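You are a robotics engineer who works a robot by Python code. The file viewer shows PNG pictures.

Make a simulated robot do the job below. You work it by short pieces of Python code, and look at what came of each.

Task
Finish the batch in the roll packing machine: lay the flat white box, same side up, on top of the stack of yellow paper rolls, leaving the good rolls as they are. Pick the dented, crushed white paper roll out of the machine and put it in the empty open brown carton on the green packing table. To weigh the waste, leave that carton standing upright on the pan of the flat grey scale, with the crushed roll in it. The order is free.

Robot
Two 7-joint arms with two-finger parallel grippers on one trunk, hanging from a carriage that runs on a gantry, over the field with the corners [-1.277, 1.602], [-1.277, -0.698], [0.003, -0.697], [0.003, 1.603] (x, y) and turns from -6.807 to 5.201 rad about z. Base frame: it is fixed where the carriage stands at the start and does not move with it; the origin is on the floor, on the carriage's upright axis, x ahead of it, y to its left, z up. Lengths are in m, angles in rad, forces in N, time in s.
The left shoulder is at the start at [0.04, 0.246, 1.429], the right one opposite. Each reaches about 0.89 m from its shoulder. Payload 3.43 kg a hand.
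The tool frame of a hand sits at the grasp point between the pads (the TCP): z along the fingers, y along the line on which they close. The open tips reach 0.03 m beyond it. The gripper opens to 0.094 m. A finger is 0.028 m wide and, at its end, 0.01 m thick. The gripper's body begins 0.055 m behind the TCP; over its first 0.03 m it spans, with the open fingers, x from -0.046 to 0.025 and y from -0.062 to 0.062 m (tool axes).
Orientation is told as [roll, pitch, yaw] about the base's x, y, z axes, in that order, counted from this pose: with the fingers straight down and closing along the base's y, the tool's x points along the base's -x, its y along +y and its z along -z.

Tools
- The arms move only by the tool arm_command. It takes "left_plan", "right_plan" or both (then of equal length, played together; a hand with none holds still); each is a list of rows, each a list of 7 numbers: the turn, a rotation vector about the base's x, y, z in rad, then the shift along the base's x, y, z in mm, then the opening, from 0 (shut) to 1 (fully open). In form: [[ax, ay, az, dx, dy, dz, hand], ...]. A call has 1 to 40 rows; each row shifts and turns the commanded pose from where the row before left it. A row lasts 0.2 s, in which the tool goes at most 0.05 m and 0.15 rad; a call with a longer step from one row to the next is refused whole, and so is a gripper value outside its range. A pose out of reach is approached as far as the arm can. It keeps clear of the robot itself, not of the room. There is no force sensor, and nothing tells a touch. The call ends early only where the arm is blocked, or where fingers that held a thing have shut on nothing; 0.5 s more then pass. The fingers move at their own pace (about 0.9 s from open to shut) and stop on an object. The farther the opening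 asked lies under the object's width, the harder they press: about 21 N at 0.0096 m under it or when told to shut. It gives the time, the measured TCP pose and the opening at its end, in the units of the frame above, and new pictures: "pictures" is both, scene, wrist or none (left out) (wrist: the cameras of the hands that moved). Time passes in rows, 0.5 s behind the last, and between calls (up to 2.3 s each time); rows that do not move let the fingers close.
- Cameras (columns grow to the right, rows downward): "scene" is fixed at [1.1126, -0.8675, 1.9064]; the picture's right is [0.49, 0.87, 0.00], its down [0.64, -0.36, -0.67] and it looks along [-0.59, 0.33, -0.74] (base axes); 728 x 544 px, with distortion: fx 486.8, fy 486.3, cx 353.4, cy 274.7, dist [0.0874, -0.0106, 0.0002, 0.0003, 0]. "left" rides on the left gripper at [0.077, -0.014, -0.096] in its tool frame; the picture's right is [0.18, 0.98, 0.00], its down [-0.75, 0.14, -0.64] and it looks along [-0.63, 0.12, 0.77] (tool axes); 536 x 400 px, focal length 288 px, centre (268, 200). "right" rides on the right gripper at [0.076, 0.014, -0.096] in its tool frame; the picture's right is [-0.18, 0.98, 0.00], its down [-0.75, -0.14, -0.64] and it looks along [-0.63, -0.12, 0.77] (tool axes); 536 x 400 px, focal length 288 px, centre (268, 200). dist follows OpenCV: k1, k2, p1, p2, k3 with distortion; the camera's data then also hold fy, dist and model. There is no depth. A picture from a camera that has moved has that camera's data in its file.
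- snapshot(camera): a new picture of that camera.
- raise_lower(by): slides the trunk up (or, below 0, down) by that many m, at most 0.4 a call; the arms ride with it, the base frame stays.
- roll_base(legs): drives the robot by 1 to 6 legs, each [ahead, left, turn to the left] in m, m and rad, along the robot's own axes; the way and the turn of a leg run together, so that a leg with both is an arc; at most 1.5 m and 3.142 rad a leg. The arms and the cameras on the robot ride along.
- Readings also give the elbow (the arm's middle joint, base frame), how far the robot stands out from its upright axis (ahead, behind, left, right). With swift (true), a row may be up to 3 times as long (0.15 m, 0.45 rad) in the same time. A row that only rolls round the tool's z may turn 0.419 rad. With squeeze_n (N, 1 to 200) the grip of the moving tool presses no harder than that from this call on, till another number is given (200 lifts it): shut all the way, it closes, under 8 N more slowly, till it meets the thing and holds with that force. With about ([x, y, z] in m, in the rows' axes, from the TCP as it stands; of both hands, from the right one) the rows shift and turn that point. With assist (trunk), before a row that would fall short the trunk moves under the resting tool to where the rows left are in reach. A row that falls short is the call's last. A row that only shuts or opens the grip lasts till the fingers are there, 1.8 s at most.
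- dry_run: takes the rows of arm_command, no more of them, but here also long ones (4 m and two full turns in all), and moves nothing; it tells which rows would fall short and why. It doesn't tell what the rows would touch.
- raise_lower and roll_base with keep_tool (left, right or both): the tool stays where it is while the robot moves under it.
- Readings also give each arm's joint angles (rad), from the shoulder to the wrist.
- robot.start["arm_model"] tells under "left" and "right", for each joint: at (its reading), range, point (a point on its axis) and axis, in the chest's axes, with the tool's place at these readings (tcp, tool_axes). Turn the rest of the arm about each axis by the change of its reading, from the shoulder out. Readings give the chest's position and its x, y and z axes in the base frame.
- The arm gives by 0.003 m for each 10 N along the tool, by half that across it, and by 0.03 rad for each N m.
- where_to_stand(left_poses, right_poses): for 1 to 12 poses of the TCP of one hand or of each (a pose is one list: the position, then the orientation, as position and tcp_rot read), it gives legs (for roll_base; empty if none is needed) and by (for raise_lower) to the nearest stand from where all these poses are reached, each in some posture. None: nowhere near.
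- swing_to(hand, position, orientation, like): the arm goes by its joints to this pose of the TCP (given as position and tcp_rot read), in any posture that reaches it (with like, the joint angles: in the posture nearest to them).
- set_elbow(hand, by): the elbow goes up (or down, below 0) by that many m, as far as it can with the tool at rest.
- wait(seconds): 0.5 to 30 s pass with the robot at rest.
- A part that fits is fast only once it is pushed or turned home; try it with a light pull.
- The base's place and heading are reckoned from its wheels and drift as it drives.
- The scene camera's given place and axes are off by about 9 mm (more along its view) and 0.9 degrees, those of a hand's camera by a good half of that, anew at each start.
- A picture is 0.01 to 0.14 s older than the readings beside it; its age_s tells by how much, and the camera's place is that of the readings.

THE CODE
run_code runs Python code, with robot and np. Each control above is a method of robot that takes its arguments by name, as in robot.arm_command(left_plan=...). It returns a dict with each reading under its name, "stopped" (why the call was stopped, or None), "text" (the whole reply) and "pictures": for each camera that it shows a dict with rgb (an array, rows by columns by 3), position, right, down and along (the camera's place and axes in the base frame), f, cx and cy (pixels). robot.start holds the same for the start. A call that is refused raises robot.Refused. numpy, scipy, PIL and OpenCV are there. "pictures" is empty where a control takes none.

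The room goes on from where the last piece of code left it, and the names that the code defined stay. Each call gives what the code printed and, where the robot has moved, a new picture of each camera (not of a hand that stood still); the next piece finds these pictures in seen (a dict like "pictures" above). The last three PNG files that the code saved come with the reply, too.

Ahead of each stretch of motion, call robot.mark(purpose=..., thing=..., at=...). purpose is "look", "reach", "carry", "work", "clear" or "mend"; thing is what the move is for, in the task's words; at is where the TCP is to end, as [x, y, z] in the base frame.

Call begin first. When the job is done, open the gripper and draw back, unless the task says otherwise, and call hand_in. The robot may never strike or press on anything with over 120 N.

Request:
begin()

```text
The code runs in /workdir/runs/start0.
clock: 0.0
left_position: [0.3861, -0.0664, 0.9999]
left_tcp_rot: [0.0, 0.0, 0.0]
left_grip_width: 0.0945
left_joint angles: [0.197, -0.155, -0.745, 1.634, 0.07, -1.883, 0.691]
left_elbow: [0.1279, 0.1727, 1.1083]
right_position: [0.3549, -0.45, 1.2745]
right_tcp_rot: [-0.001, -0.001, 0.0]
right_grip_width: 0.094
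right_joint angles: [-0.11, 1.963, 0.208, 2.11, -1.436, 0.377, 2.199]
right_elbow: [0.0839, -0.556, 1.5634]
trunk travel left (down, up): [-0.582, 0.199]
robot x, y, heading: [0.0007, 0.0025, 0.001]
stands out: [0.44, 0.094, 0.312, 0.639]
chest position: [-0.0002, 0.0012, 1.4288]
chest axes: [[1.0, 0.0, 0.0], [0.0, 1.0, 0.0], [0.0, 0.0, 1.0]]
at 0 s; pictures: scene, right, left
```

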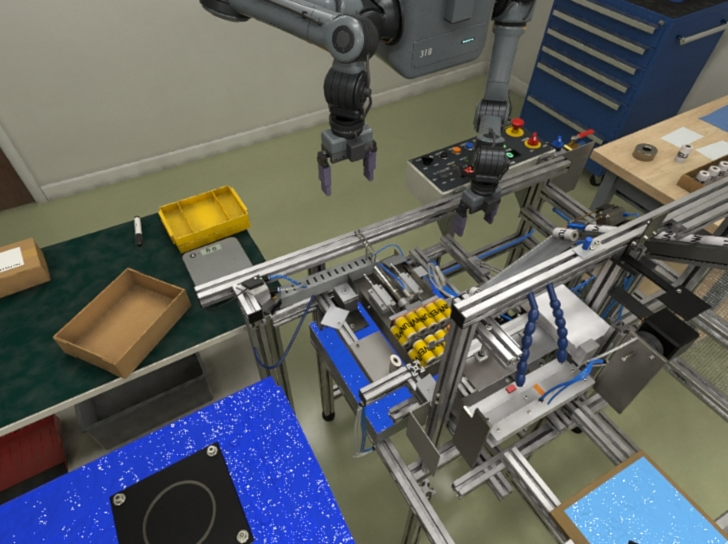

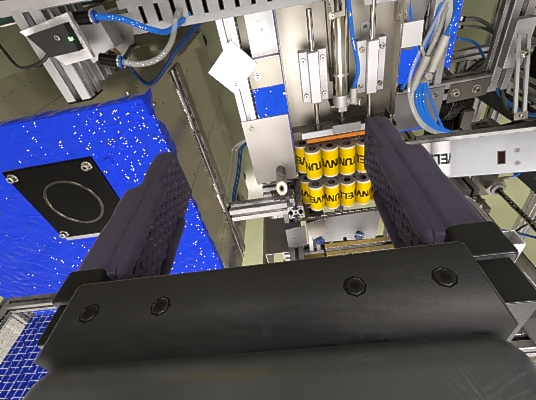

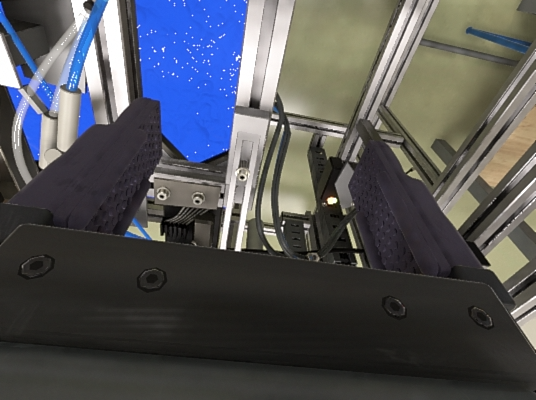

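```python
import cv2
from PIL import Image
S=robot.start
print(S.keys())
for k,v in S['pictures'].items():
    print(k,{a:(b if a!='rgb' else b.shape) for a,b in v.items()})
print(S['arm_model'])
def crop(p,x0,y0,x1,y1,s,name,grid=None):
    im=p['rgb'][y0:y1,x0:x1]
    im=cv2.resize(im,None,fx=s,fy=s,interpolation=cv2.INTER_CUBIC).copy()
    if grid:
        for x in range((x0//grid+1)*grid,x1,grid):
            X=int((x-x0+0.5)*s); cv2.line(im,(X,0),(X,8),(255,0,0),1); cv2.putText(im,str(x),(X-12,20),0,0.4,(255,0,0),1)
        for y in range((y0//grid+1)*grid,y1,grid):
            Y=int((y-y0+0.5)*s); cv2.line(im,(0,Y),(8,Y),(255,0,0),1); cv2.putText(im,str(y),(10,Y+4),0,0.4,(255,0,0),1)
    Image.fromarray(im).save(name)
P0=S['pictures']
crop(P0['scene'],290,240,490,440,5,'a.png',20)
crop(P0['scene'],30,170,290,390,4,'b.png',20)
crop(P0['right'],190,20,410,260,4,'c.png',20)
```

```text
dict_keys(['stopped', 'text', 'clock', 'left_position', 'left_tcp_rot', 'left_grip_width', 'left_joint angles', 'left_elbow', 'right_position', 'right_tcp_rot', 'right_grip_width', 'right_joint angles', 'right_elbow', 'trunk travel left (down, up)', 'robot x, y, heading', 'stands out', 'chest position', 'chest axes', 'pictures', 'arm_model'])
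scene {'position': array([ 1.1126, -0.8675,  1.9064]), 'right': array([0.4901, 0.8717, 0.    ]), 'down': array([ 0.6435, -0.3618, -0.6745]), 'along': array([-0.588 ,  0.3306, -0.7382]), 'f': 486.8, 'cx': 353.4, 'cy': 274.7, 'fy': 486.3, 'dist': array([ 0.0874, -0.0106,  0.0002,  0.0003,  0.    ]), 'model': 'radial', 'age_s': 0.023, 'rgb': (544, 728, 3)}
right {'position': array([ 0.2776, -0.4352,  1.3697]), 'right': array([1.849e-01, 9.827e-01, 2.000e-04]), 'down': array([ 0.7536, -0.1419,  0.6419]), 'along': array([ 0.6309, -0.1185, -0.7668]), 'f': 287.7, 'cx': 268.0, 'cy': 200.0, 'age_s': 0.027, 'rgb': (400, 536, 3)}
left {'position': array([ 0.3086, -0.0813,  1.0958]), 'right': array([-1.852e-01,  9.827e-01,  6.000e-04]), 'down': array([0.7542, 0.1418, 0.6411]), 'along': array([ 0.63  ,  0.1192, -0.7674]), 'f': 287.7, 'cx': 268.0, 'cy': 200.0, 'age_s': 0.04, 'rgb': (400, 536, 3)}
{'left': {'at': [0.19652, -0.15464, -0.74595, 1.63433, 0.07034, -1.88356, 0.6915], 'range': [[-1.15192, 2.96706], [-0.40143, 2.56563], [-2.56563, 2.56563], [0.03491, 2.51327], [-1.46608, 1.46608], [-2.00713, 2.00713], [-3.00197, 3.00197]], 'point': [[0.04, 0.1732, 0.0], [0.04, 0.2462, 0.0], [0.0596, 0.2305, -0.0985], [0.1273, 0.173, -0.3206], [0.3289, -0.0198, -0.2635], [0.3862, -0.0672, -0.2394], [0.3862, -0.0672, -0.2944]], 'axis': [[0.0, -1.0, 0.0], [0.9807, 0.0, 0.1953], [-0.193, 0.154, 0.969], [-0.6877, -0.7257, -0.0216], [-0.237, 0.1963, 0.9515], [-0.6378, -0.7702, 0.0], [0.0, 0.0, 1.0]], 'slides': [False, False, False, False, False, False, False], 'tcp': [0.3862, -0.0672, -0.4294], 'tool_axes': [[-1.0, 0.0001, 0.0], [0.0001, 1.0, 0.0], [0.0, 0.0, -1.0]]}, 'right': {'at': [-0.11065, 1.9628, 0.20735, 2.1094, -1.43571, 0.37629, 2.19842], 'range': [[-1.15192, 2.96706], [-0.40143, 2.56563],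 [-2.56563, 2.56563], [0.03491, 2.51327], [-1.46608, 1.46608], [-2.00713, 2.00713], [-3.00197, 3.00197]], 'point': [[0.04, -0.1732, 0.0], [0.04, -0.2462, 0.0], [0.0443, -0.3401, 0.0386], [0.0854, -0.5568, 0.1312], [0.3377, -0.4271, 0.1073], [0.3546, -0.4503, 0.0346], [0.3546, -0.4503, -0.0204]], 'axis': [[0.0, -1.0, 0.0], [-0.9939, 0.0, 0.1104], [0.0422, -0.9241, 0.3797], [-0.1048, 0.3739, 0.9215], [0.5459, -0.753, 0.3675], [0.8096, 0.587, 0.0001], [0.0001, 0.0, -1.0]], 'slides': [False, False, False, False, False, False, False], 'tcp': [0.3546, -0.4503, -0.1554], 'tool_axes': [[-1.0, 0.0003, -0.0001], [0.0003, 1.0, 0.0], [0.0001, 0.0, -1.0]]}}
at 0 s; pictures: a.png, b.png, c.png
```

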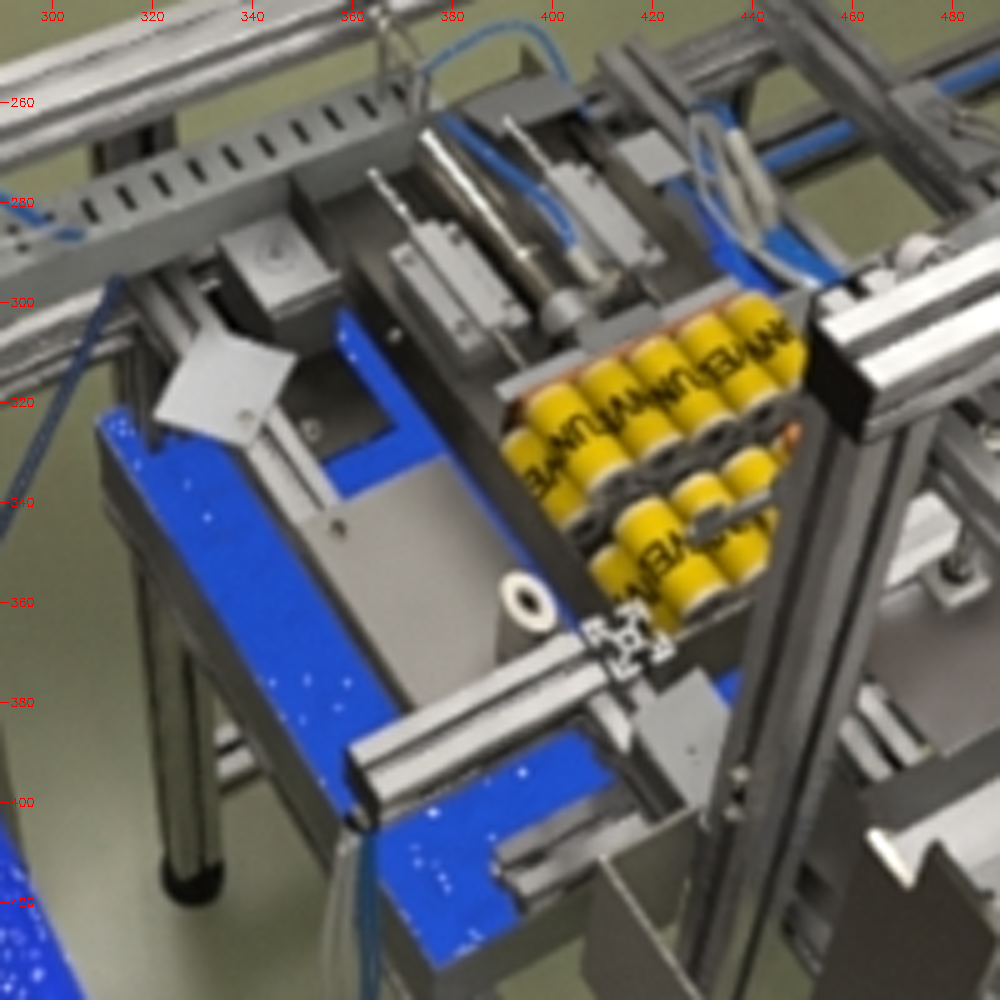

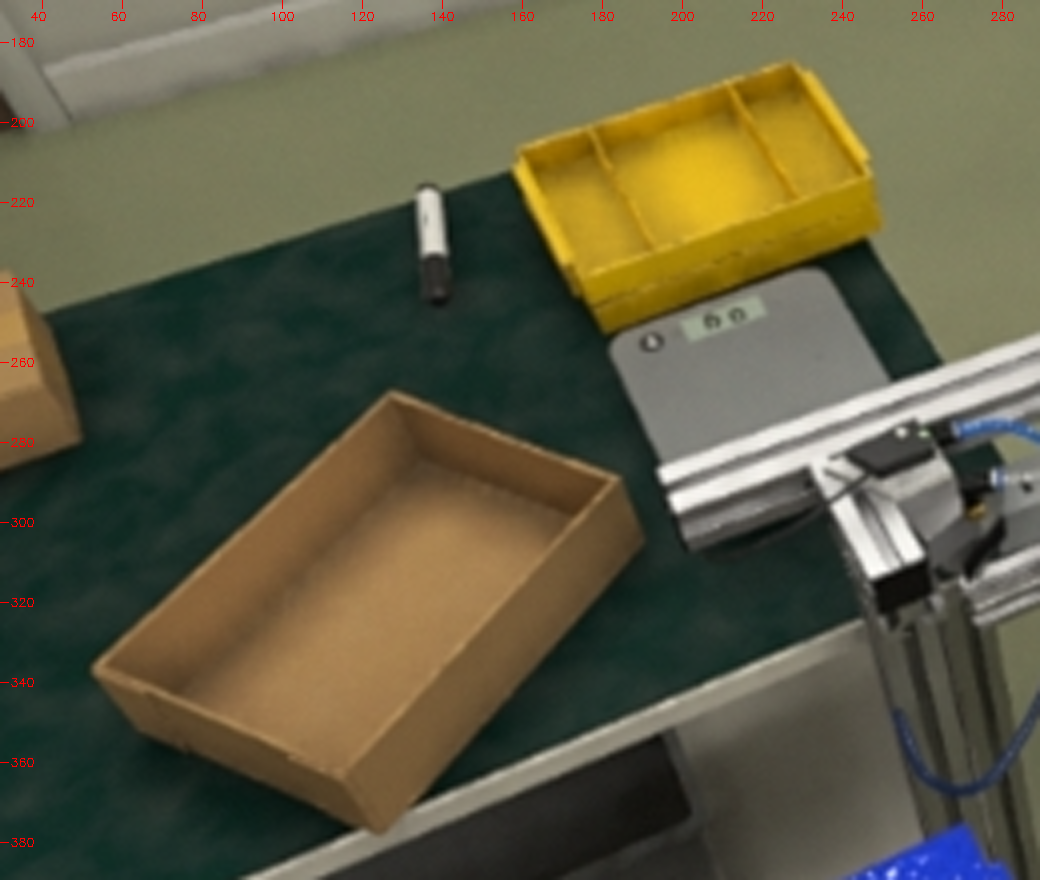

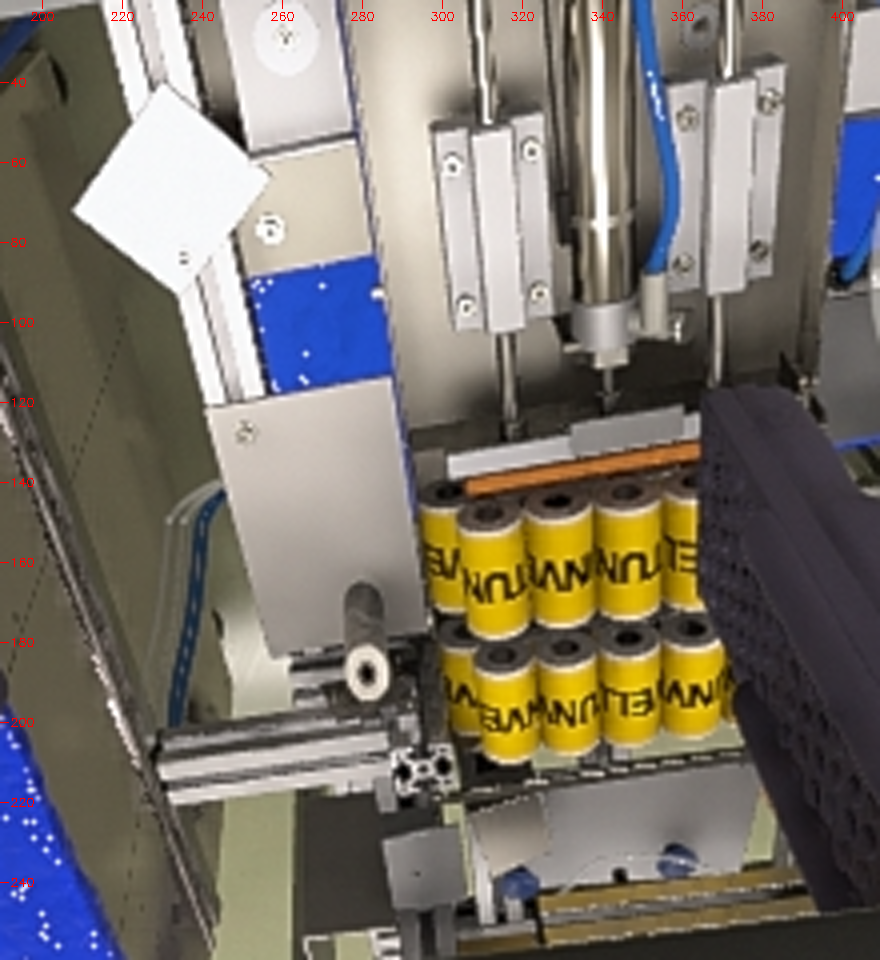

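```python
crop(P0['scene'],440,170,728,460,4,'a.png',20)
crop(P0['scene'],0,0,728,544,2,'b.png',50)
crop(P0['right'],0,0,536,300,2.5,'c.png',20)
```

```text
at 0 s; pictures: a.png, b.png, c.png
```

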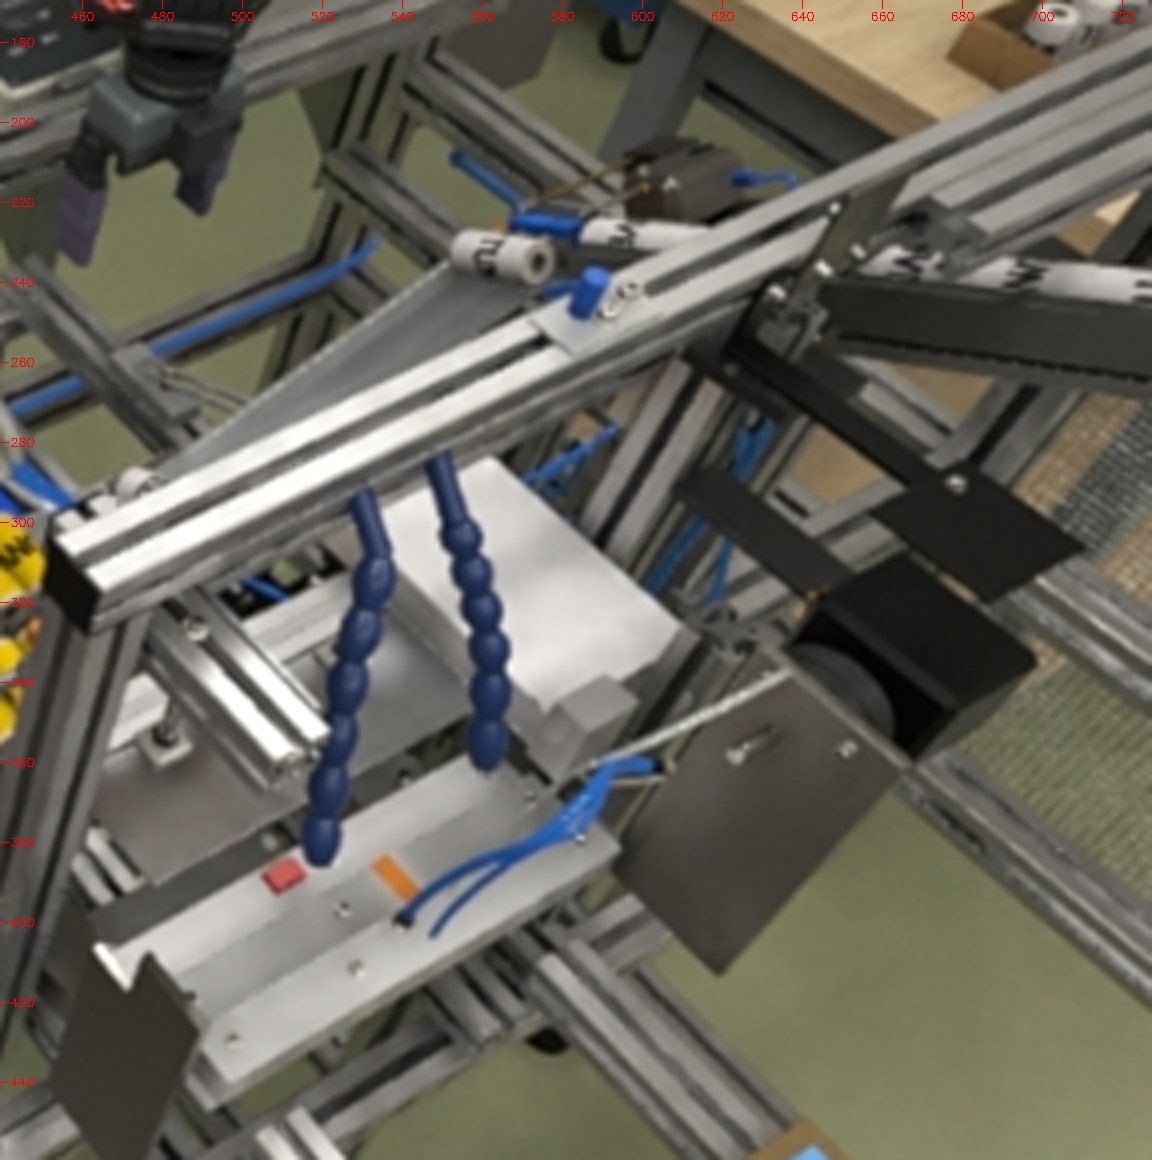

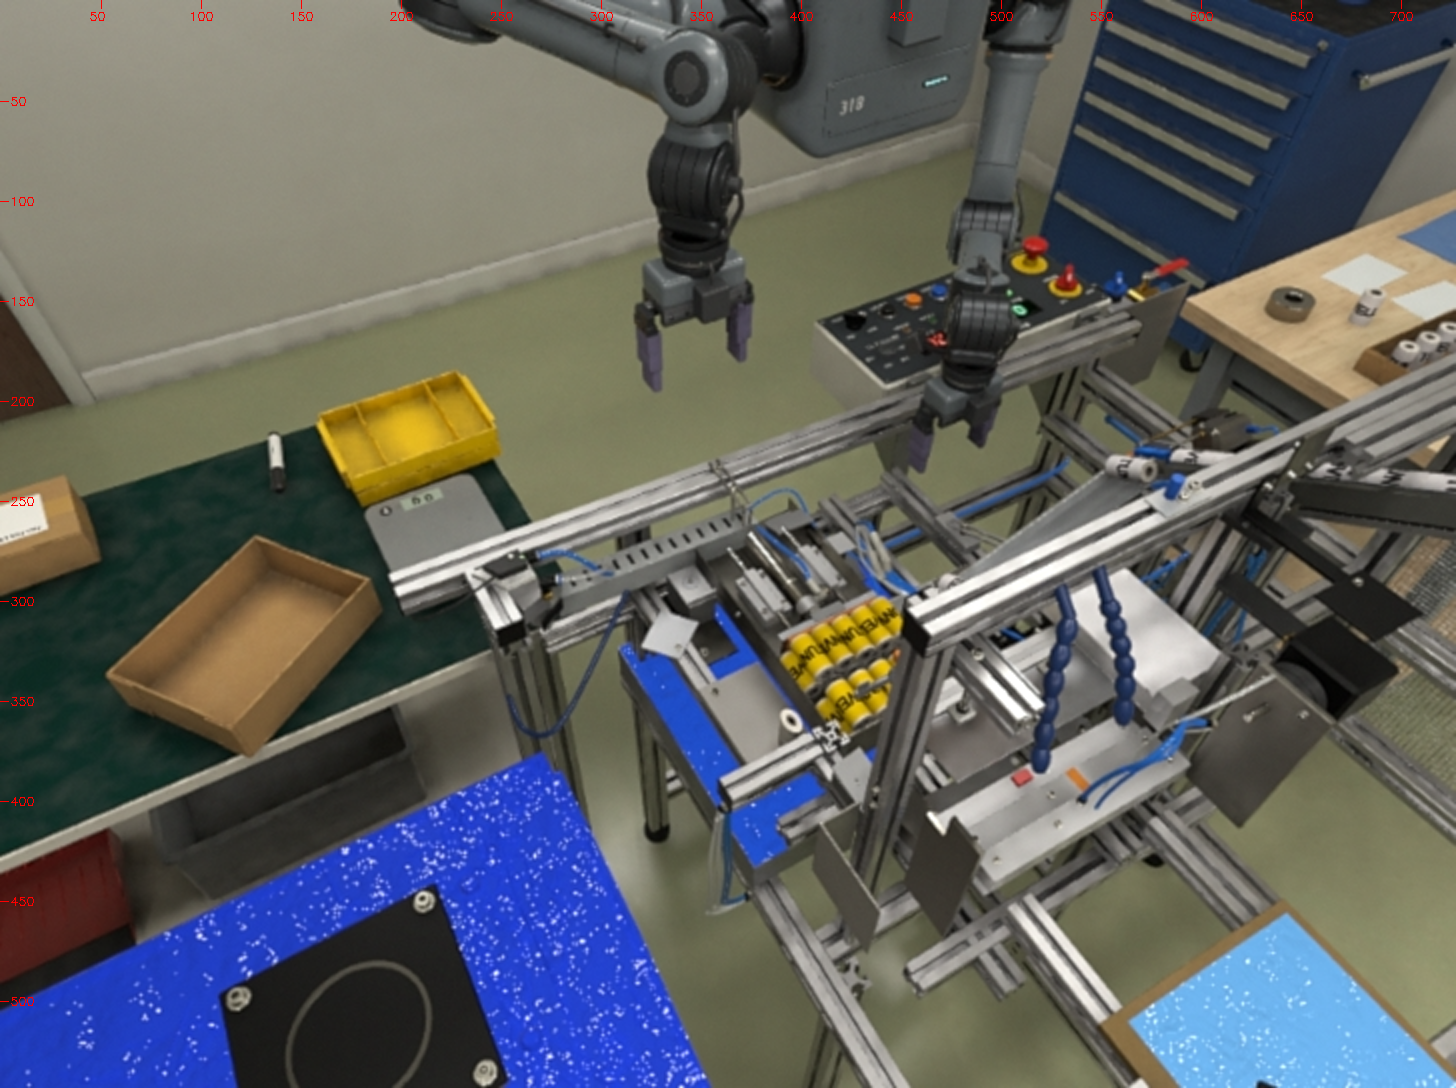

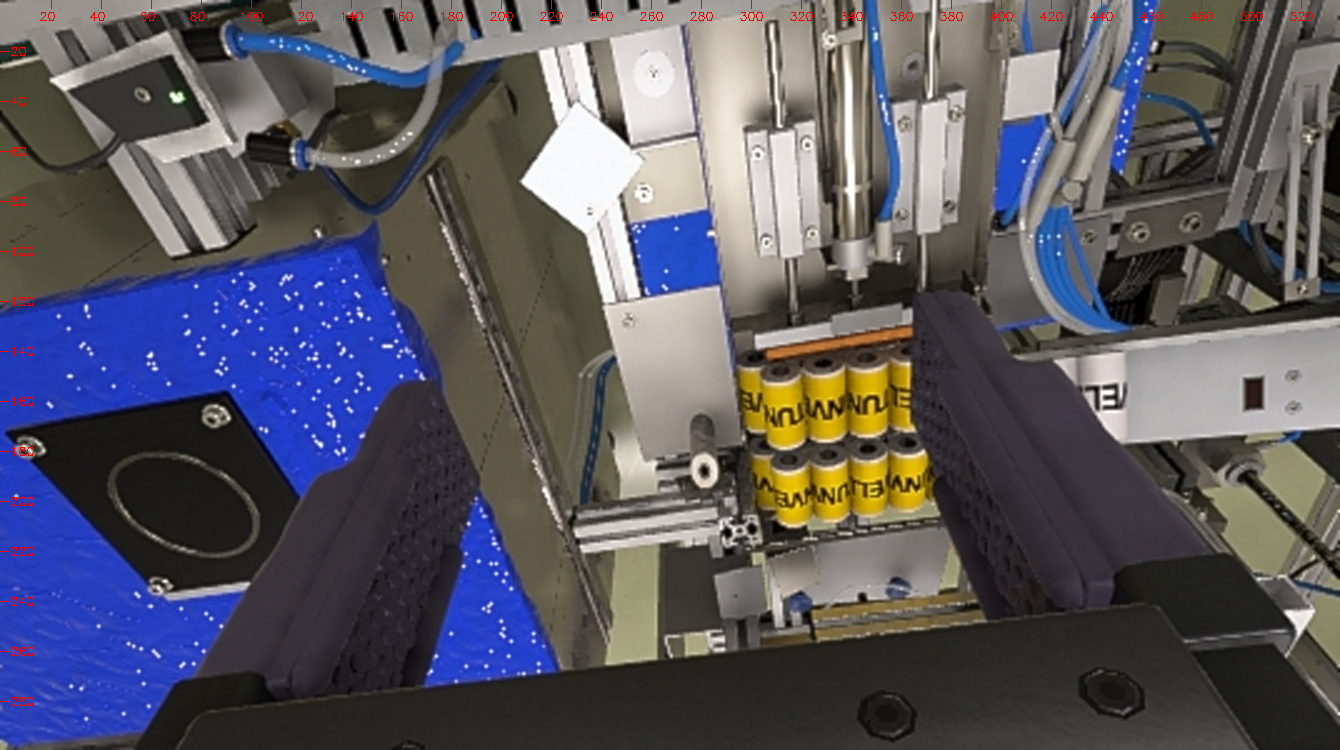

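```python
def ray(p,u,v):
    if 'dist' in p:
        K=np.array([[p['f'],0,p['cx']],[0,p['fy'],p['cy']],[0,0,1]])
        x,y=cv2.undistortPoints(np.array([[[u,v]]],float),K,np.array(p['dist'],float)).ravel()
    else:
        x=(u-p['cx'])/p['f']; y=(v-p['cy'])/p['f']
    d=x*np.array(p['right'])+y*np.array(p['down'])+np.array(p['along'])
    return np.array(p['position'],float),d/np.linalg.norm(d)
def onz(p,u,v,z):
    o,d=ray(p,u,v); return o+d*(z-o[2])/d[2]
def proj(p,X):
    X=np.array(X,float)-p['position']
    c=np.array([X@p['right'],X@p['down'],X@p['along']])
    x,y=c[0]/c[2],c[1]/c[2]
    if 'dist' in p:
        k1,k2,p1,p2,k3=p['dist']; r2=x*x+y*y; s=1+k1*r2+k2*r2*r2+k3*r2**3
        x,y=x*s+2*p1*x*y+p2*(r2+2*x*x), y*s+p1*(r2+2*y*y)+2*p2*x*y
    return np.array([p['f']*x+p['cx'],p.get('fy',p['f'])*y+p['cy']])
def tri(*obs):
    A=np.zeros((3,3));b=np.zeros(3)
    for p,u,v in obs:
        o,d=ray(p,u,v);M=np.eye(3)-np.outer(d,d);A+=M;b+=M@o
    X=np.linalg.solve(A,b)
    return X.round(4),[ (proj(p,X)-[u,v]).round(1).tolist() for p,u,v in obs]
np.set_printoptions(precision=4,suppress=True)
sc=P0['scene'];r0=P0['right'];l0=P0['left']
crop(sc,310,292,360,342,18,'a.png',5)
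crop(r0,200,32,270,102,13,'b.png',5)
crop(sc,370,335,430,395,15,'c.png',5)
print('logo',tri((sc,338.3,322.7),(r0,235.3,84)))
print('roll top',tri((sc,395.3,359.8),(r0,281.3,188)))
print('screw',tri((sc,357.2,345),(r0,251,127.5)))
print('profile',tri((sc,415,367),(r0,295.5,211.5)))
print('disc',tri((sc,344.5,290),(r0,261,29)))
print('screw2',tri((sc,351.5,325.5),(r0,257,77)))
```

```text
logo (array([ 0.4233, -0.5215,  0.8762]), [[1.3, -0.1], [-2.0, -0.6]])
roll top (array([ 0.6164, -0.4741,  0.9265]), [[0.6, -0.2], [-0.8, -0.2]])
screw (array([ 0.5062, -0.5127,  0.8736]), [[1.0, -0.1], [-1.3, -0.3]])
profile (array([ 0.6642, -0.4537,  0.9468]), [[0.6, -0.2], [-0.6, -0.2]])
disc (array([ 0.3492, -0.4621,  0.8992]), [[1.3, -0.1], [-2.4, -0.8]])
screw2 (array([ 0.4281, -0.4855,  0.846 ]), [[1.0, -0.1], [-1.4, -0.4]])
at 0 s; pictures: a.png, b.png, c.png
```

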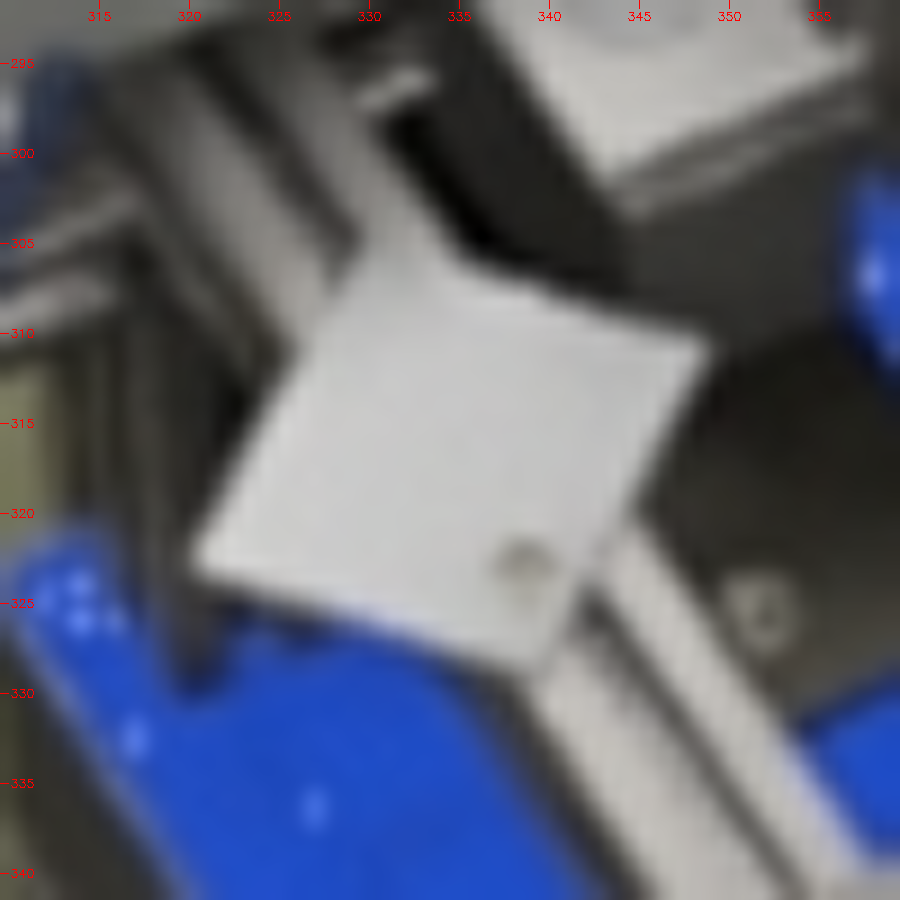

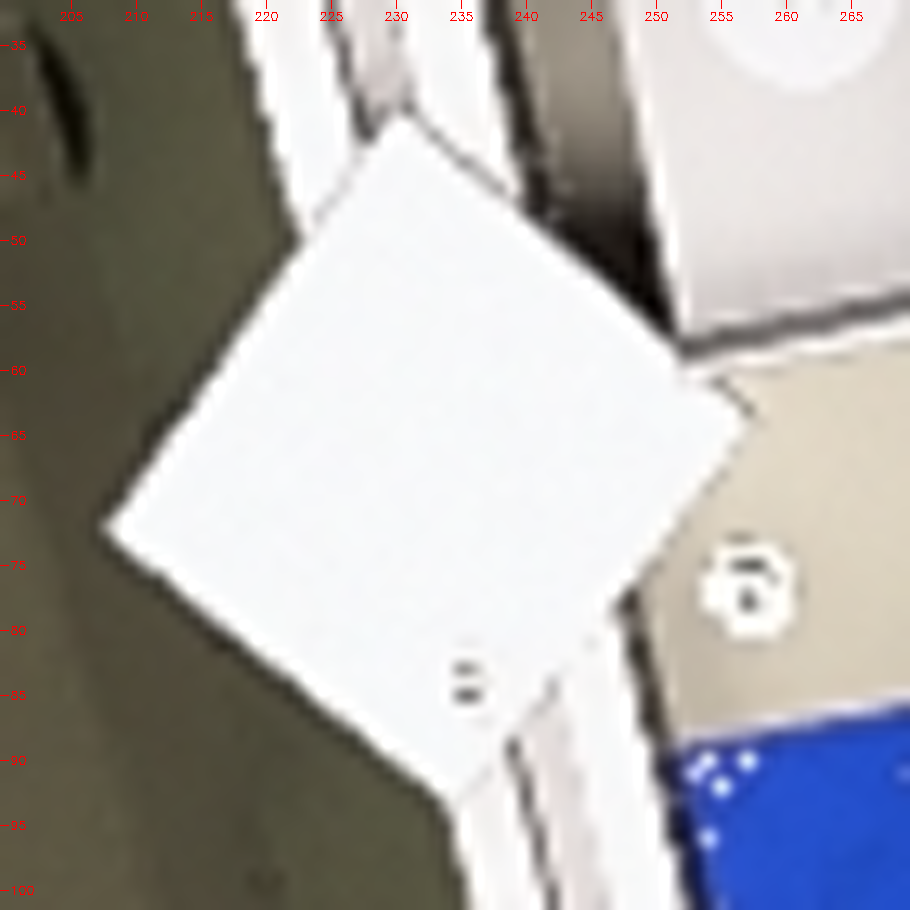

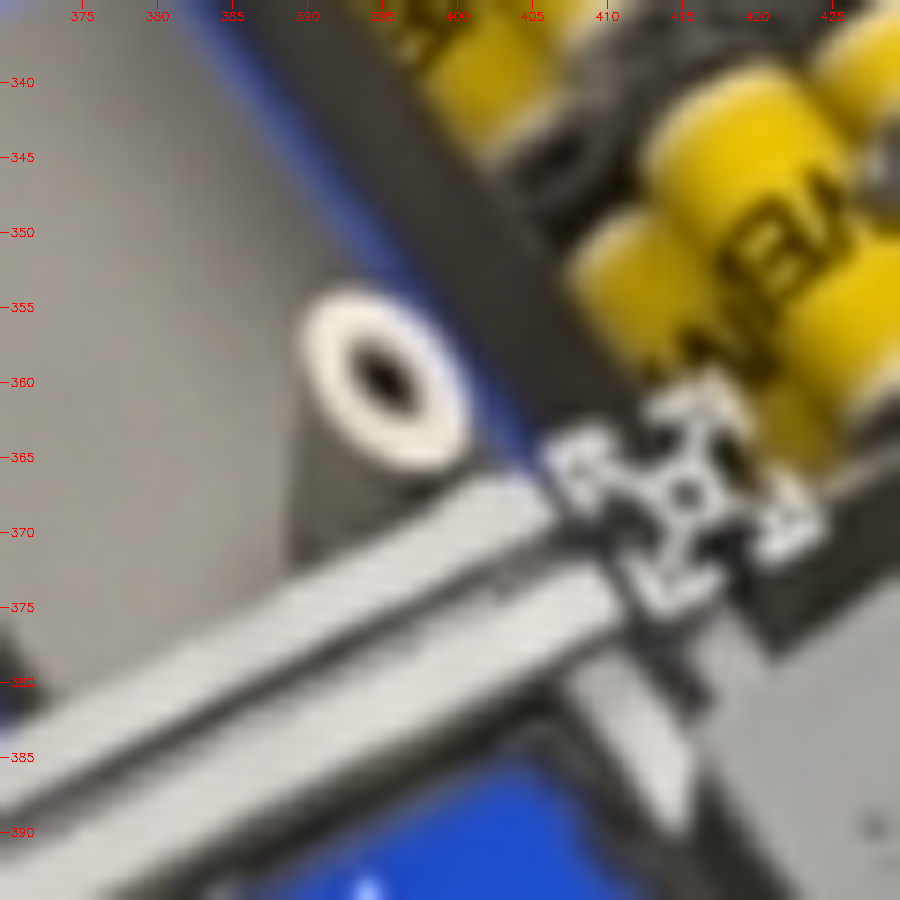

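```python
crop(sc,580,90,728,220,7,'a.png',20)
crop(sc,500,260,640,390,8,'b.png',10)
crop(l0,0,0,536,300,2.5,'c.png',20)
for z in (0.85,0.9,0.95):
    print(z,[onz(sc,u,v,z) for u,v in [(562,285),(612,327),(574,349),(535,302)]])
```

```text
0.85 [array([0.5961, 0.1027, 0.85  ]), array([0.7649, 0.105 , 0.85  ]), array([ 0.7682, -0.0318,  0.85  ]), array([ 0.6063, -0.007 ,  0.85  ])]
0.9 [array([0.6205, 0.0568, 0.9   ]), array([0.7814, 0.059 , 0.9   ]), array([ 0.7845, -0.0714,  0.9   ]), array([ 0.6303, -0.0477,  0.9   ])]
0.95 [array([0.645 , 0.0108, 0.95  ]), array([0.7979, 0.013 , 0.95  ]), array([ 0.8008, -0.1109,  0.95  ]), array([ 0.6542, -0.0884,  0.95  ])]
at 0 s; pictures: a.png, b.png, c.png
```

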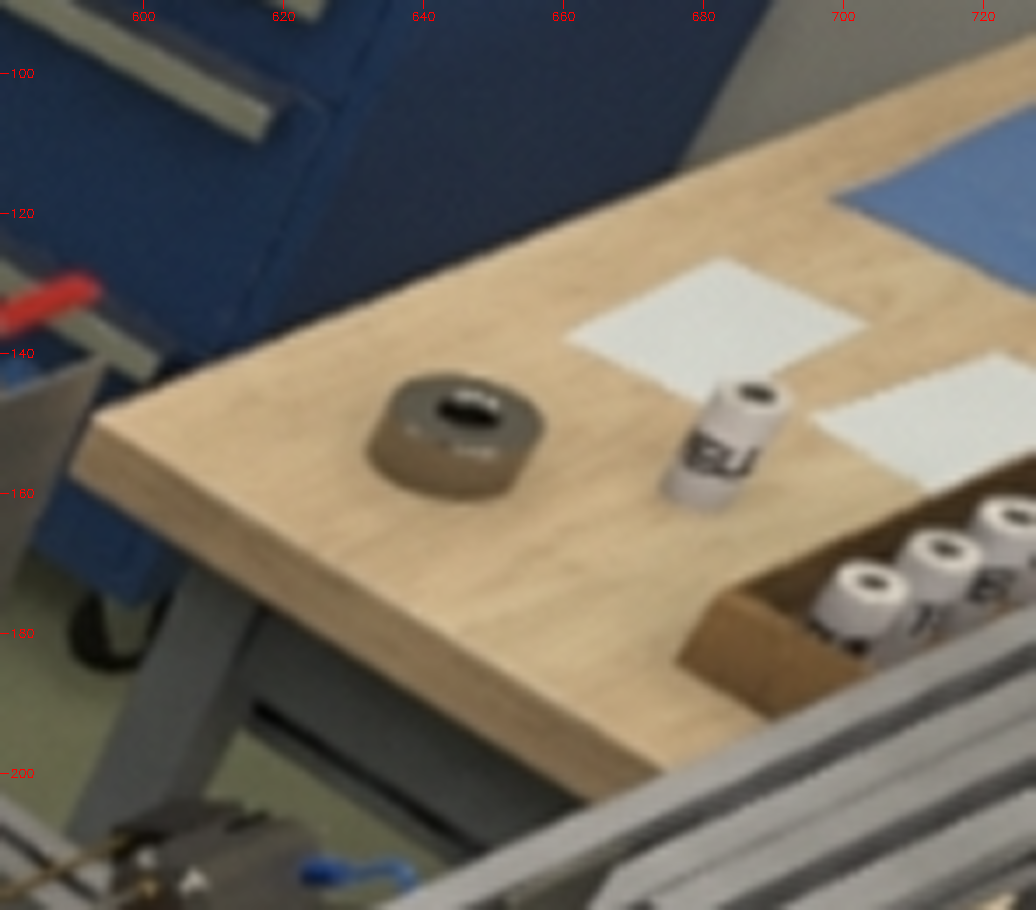

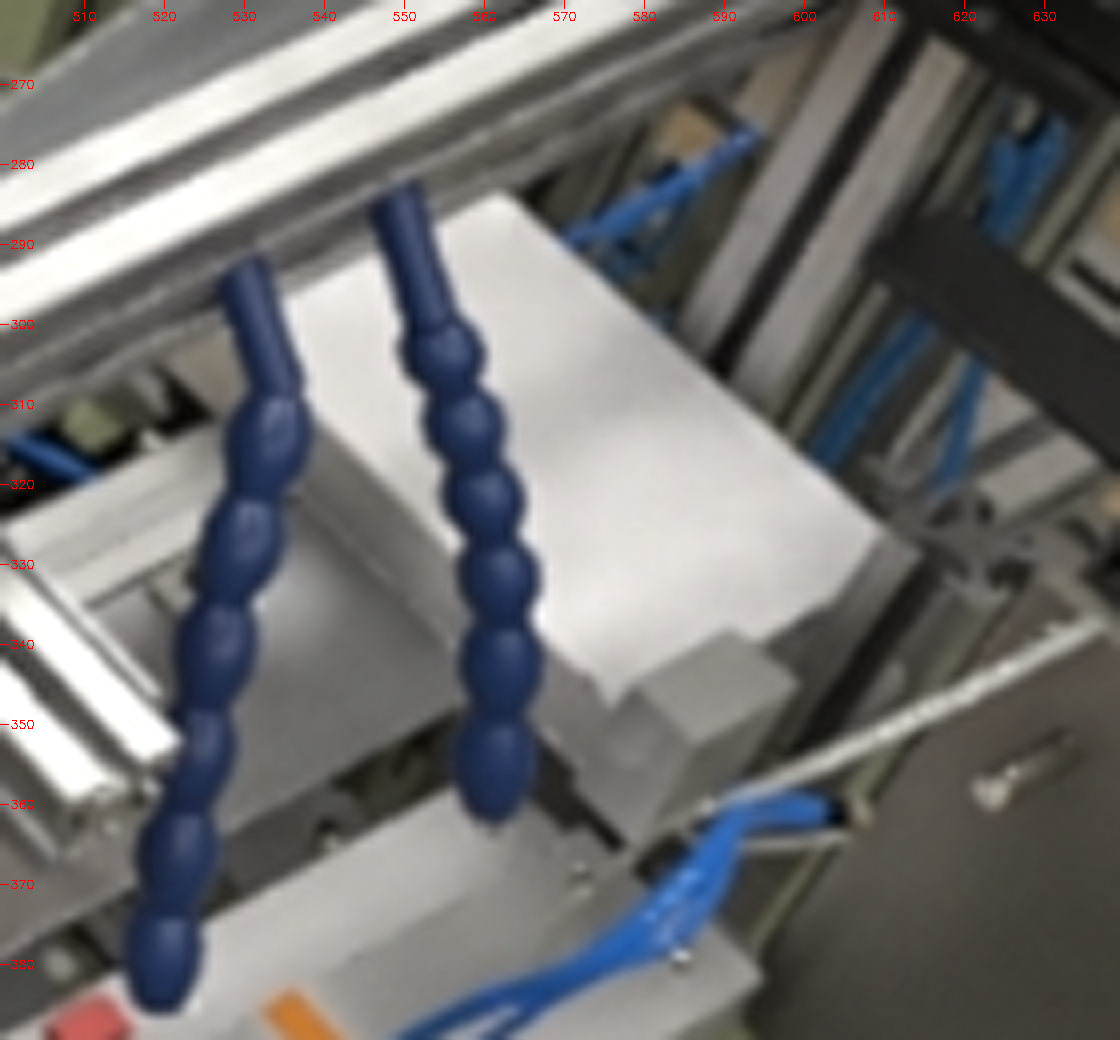

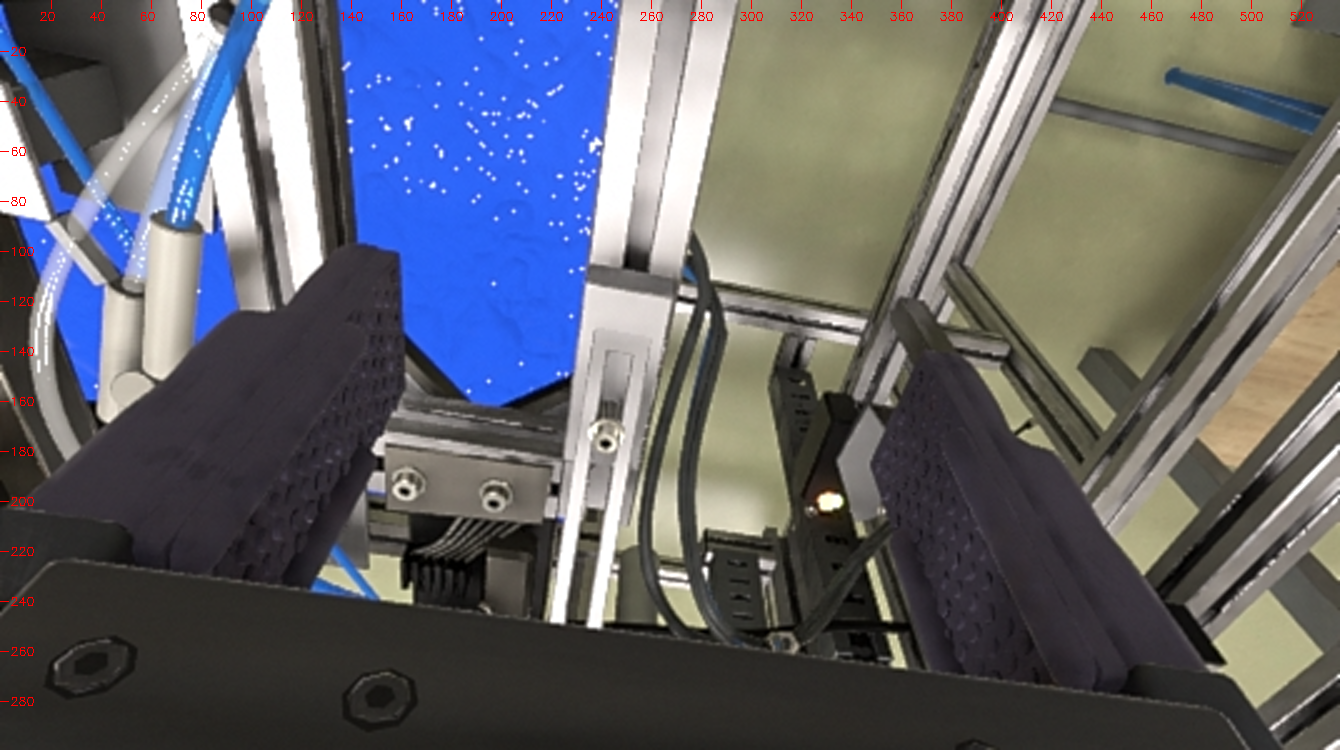

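```python
ims=[robot.snapshot(camera='scene')['pictures']['scene']['rgb'].astype(float) for i in range(4)]
scA=dict(sc);scA['rgb']=np.mean(ims+[sc['rgb'].astype(float)],0).astype(np.uint8)
def gam(p,g):
    q=dict(p);q['rgb']=((p['rgb']/255.)**g*255).astype(np.uint8);return q
crop(scA,390,100,610,300,5,'a.png',20)
crop(gam(scA,0.5),300,270,380,355,12,'b.png',10)
crop(scA,340,370,728,544,3.5,'c.png',20)
for a,b in [((320.3,322.8),(207.5,72)),((349,310.5),(257.5,63.5)),((339,329),(234,93)),((331,304),(230.5,40)),((378.5,330.5),(287,113.5)),((349,344),(241,121))]:
    print(tri((sc,*a),(r0,*b)))
```

```text
(array([ 0.3975, -0.5619,  0.8719]), [[1.2, 0.0], [-1.9, -0.6]])
(array([ 0.3997, -0.4775,  0.8746]), [[0.9, -0.1], [-1.4, -0.4]])
(array([ 0.439 , -0.5282,  0.8716]), [[1.2, -0.1], [-1.8, -0.5]])
(array([ 0.3587, -0.5106,  0.8778]), [[0.9, -0.0], [-1.5, -0.5]])
(array([ 0.4928, -0.4423,  0.8722]), [[0.6, -0.2], [-0.8, -0.2]])
(array([ 0.4917, -0.5284,  0.8706]), [[1.0, -0.1], [-1.3, -0.4]])
at 0 s; pictures: a.png, b.png, c.png
```

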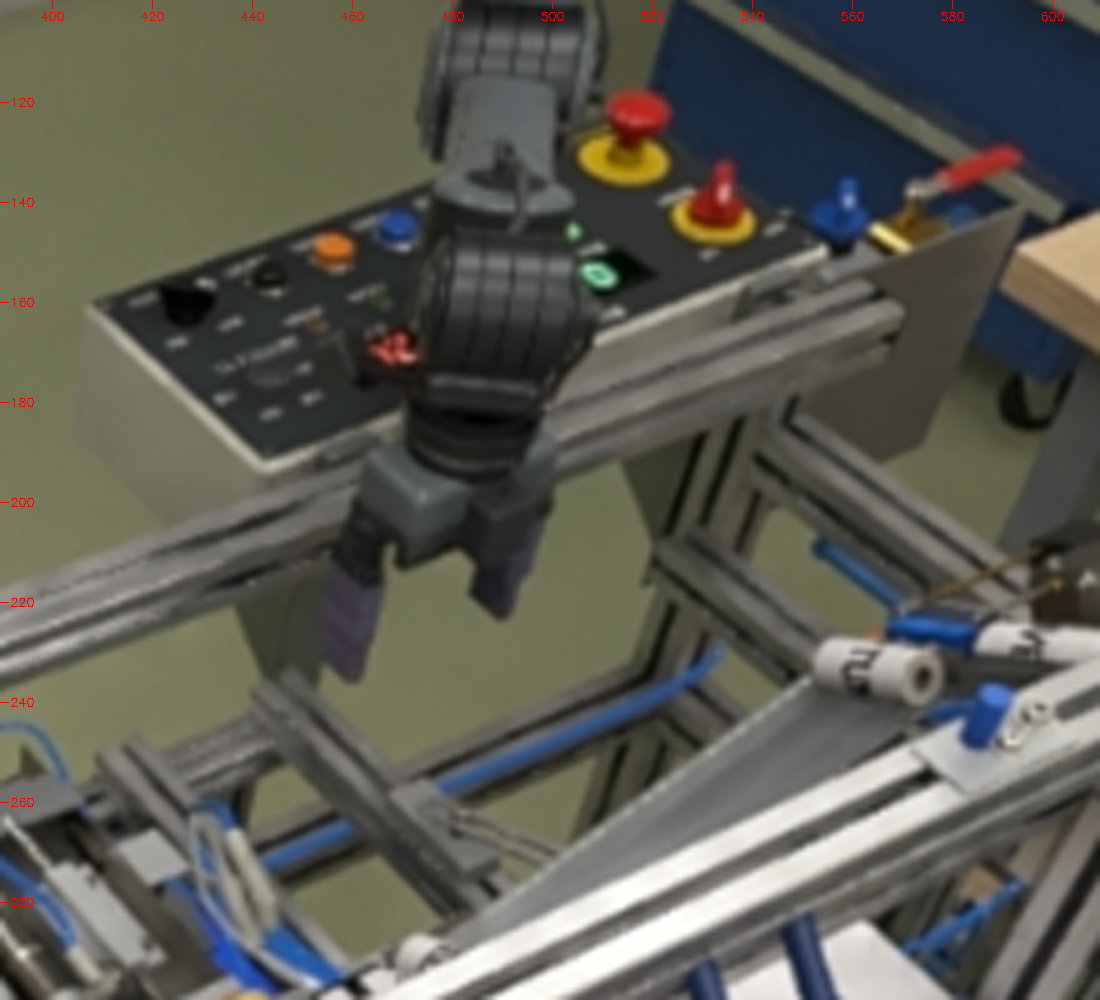

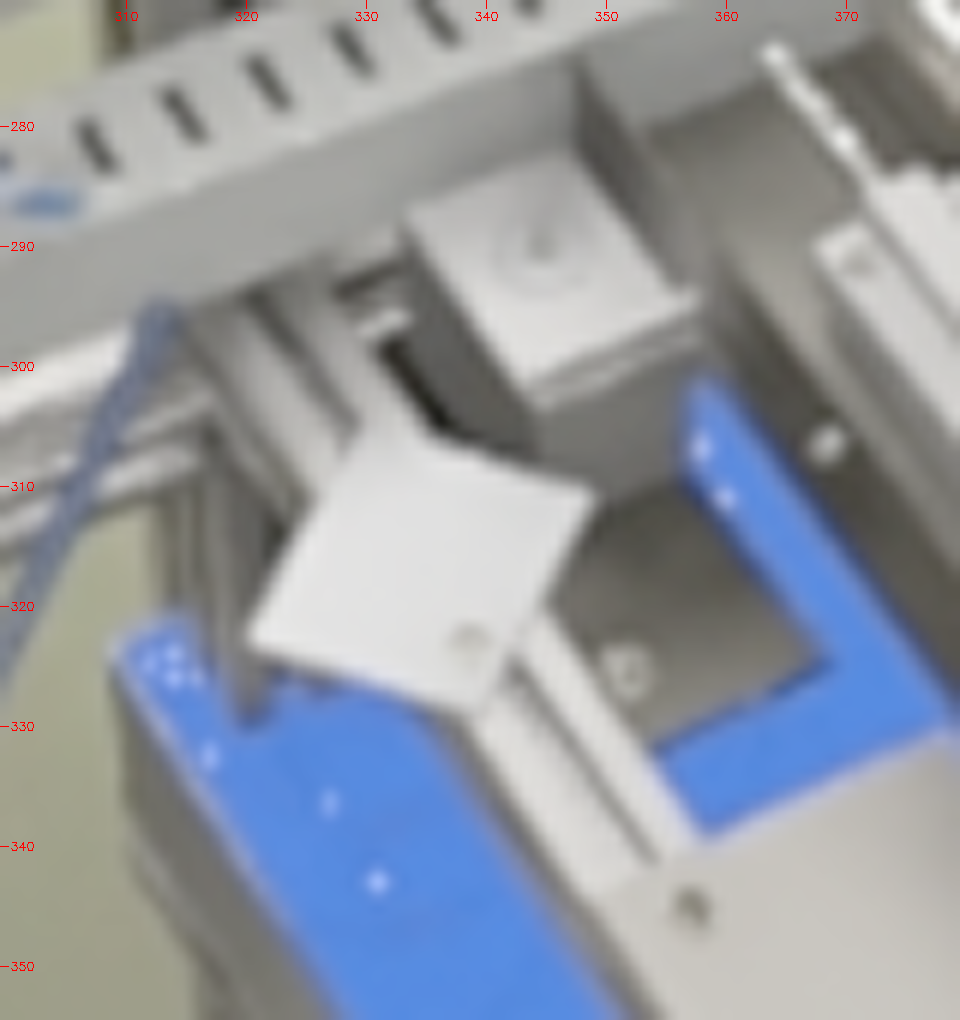

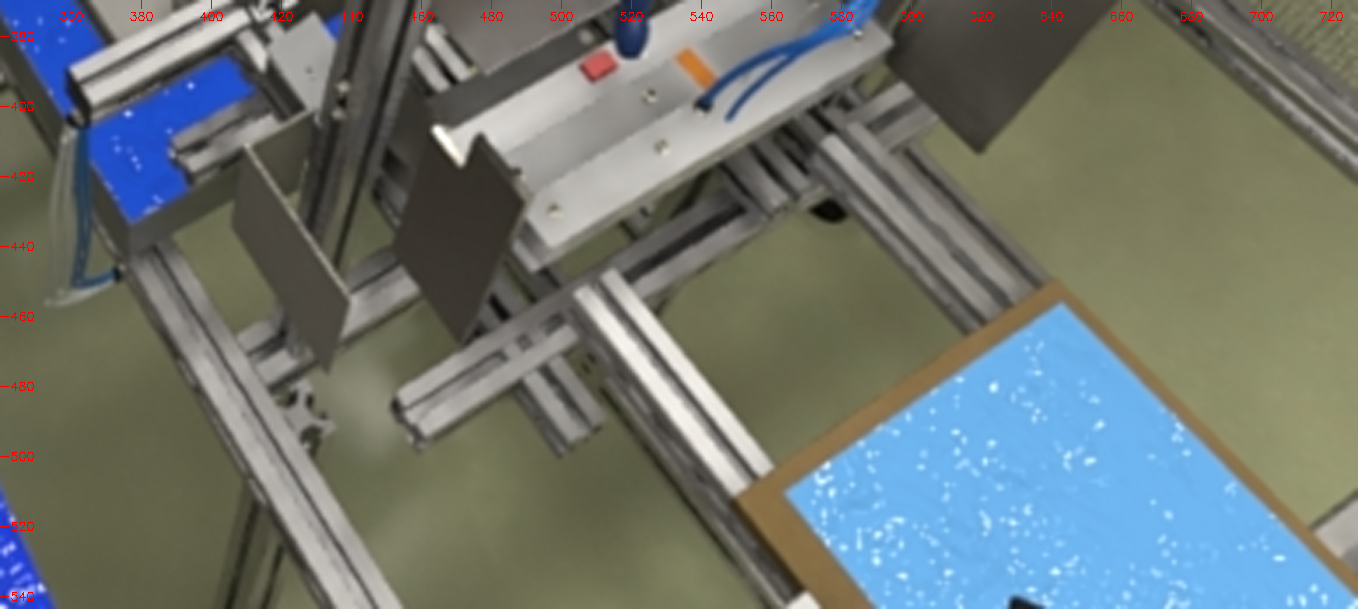

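```python
crop(gam(scA,0.7),395,240,455,300,15,'a.png',5)
crop(r0,376,0,456,80,12,'b.png',5)
crop(r0,416,110,536,280,6,'c.png',10)
for a,b in [((412.5,269),(402,22)),((420,265.5),(423,21)),((427.5,273),(421,46)),((419.5,276.5),(402,47))]:
    print(tri((sc,*a),(r0,*b)))
```

```text
(array([ 0.3778, -0.2643,  0.9054]), [[-0.2, 0.0], [0.4, 0.1]])
(array([ 0.3804, -0.2396,  0.9104]), [[0.3, -0.2], [-0.8, -0.1]])
(array([ 0.4128, -0.2366,  0.9082]), [[0.3, -0.2], [-0.7, -0.1]])
(array([ 0.4102, -0.2616,  0.9044]), [[0.2, -0.1], [-0.4, -0.0]])
at 0 s; pictures: a.png, b.png, c.png
```

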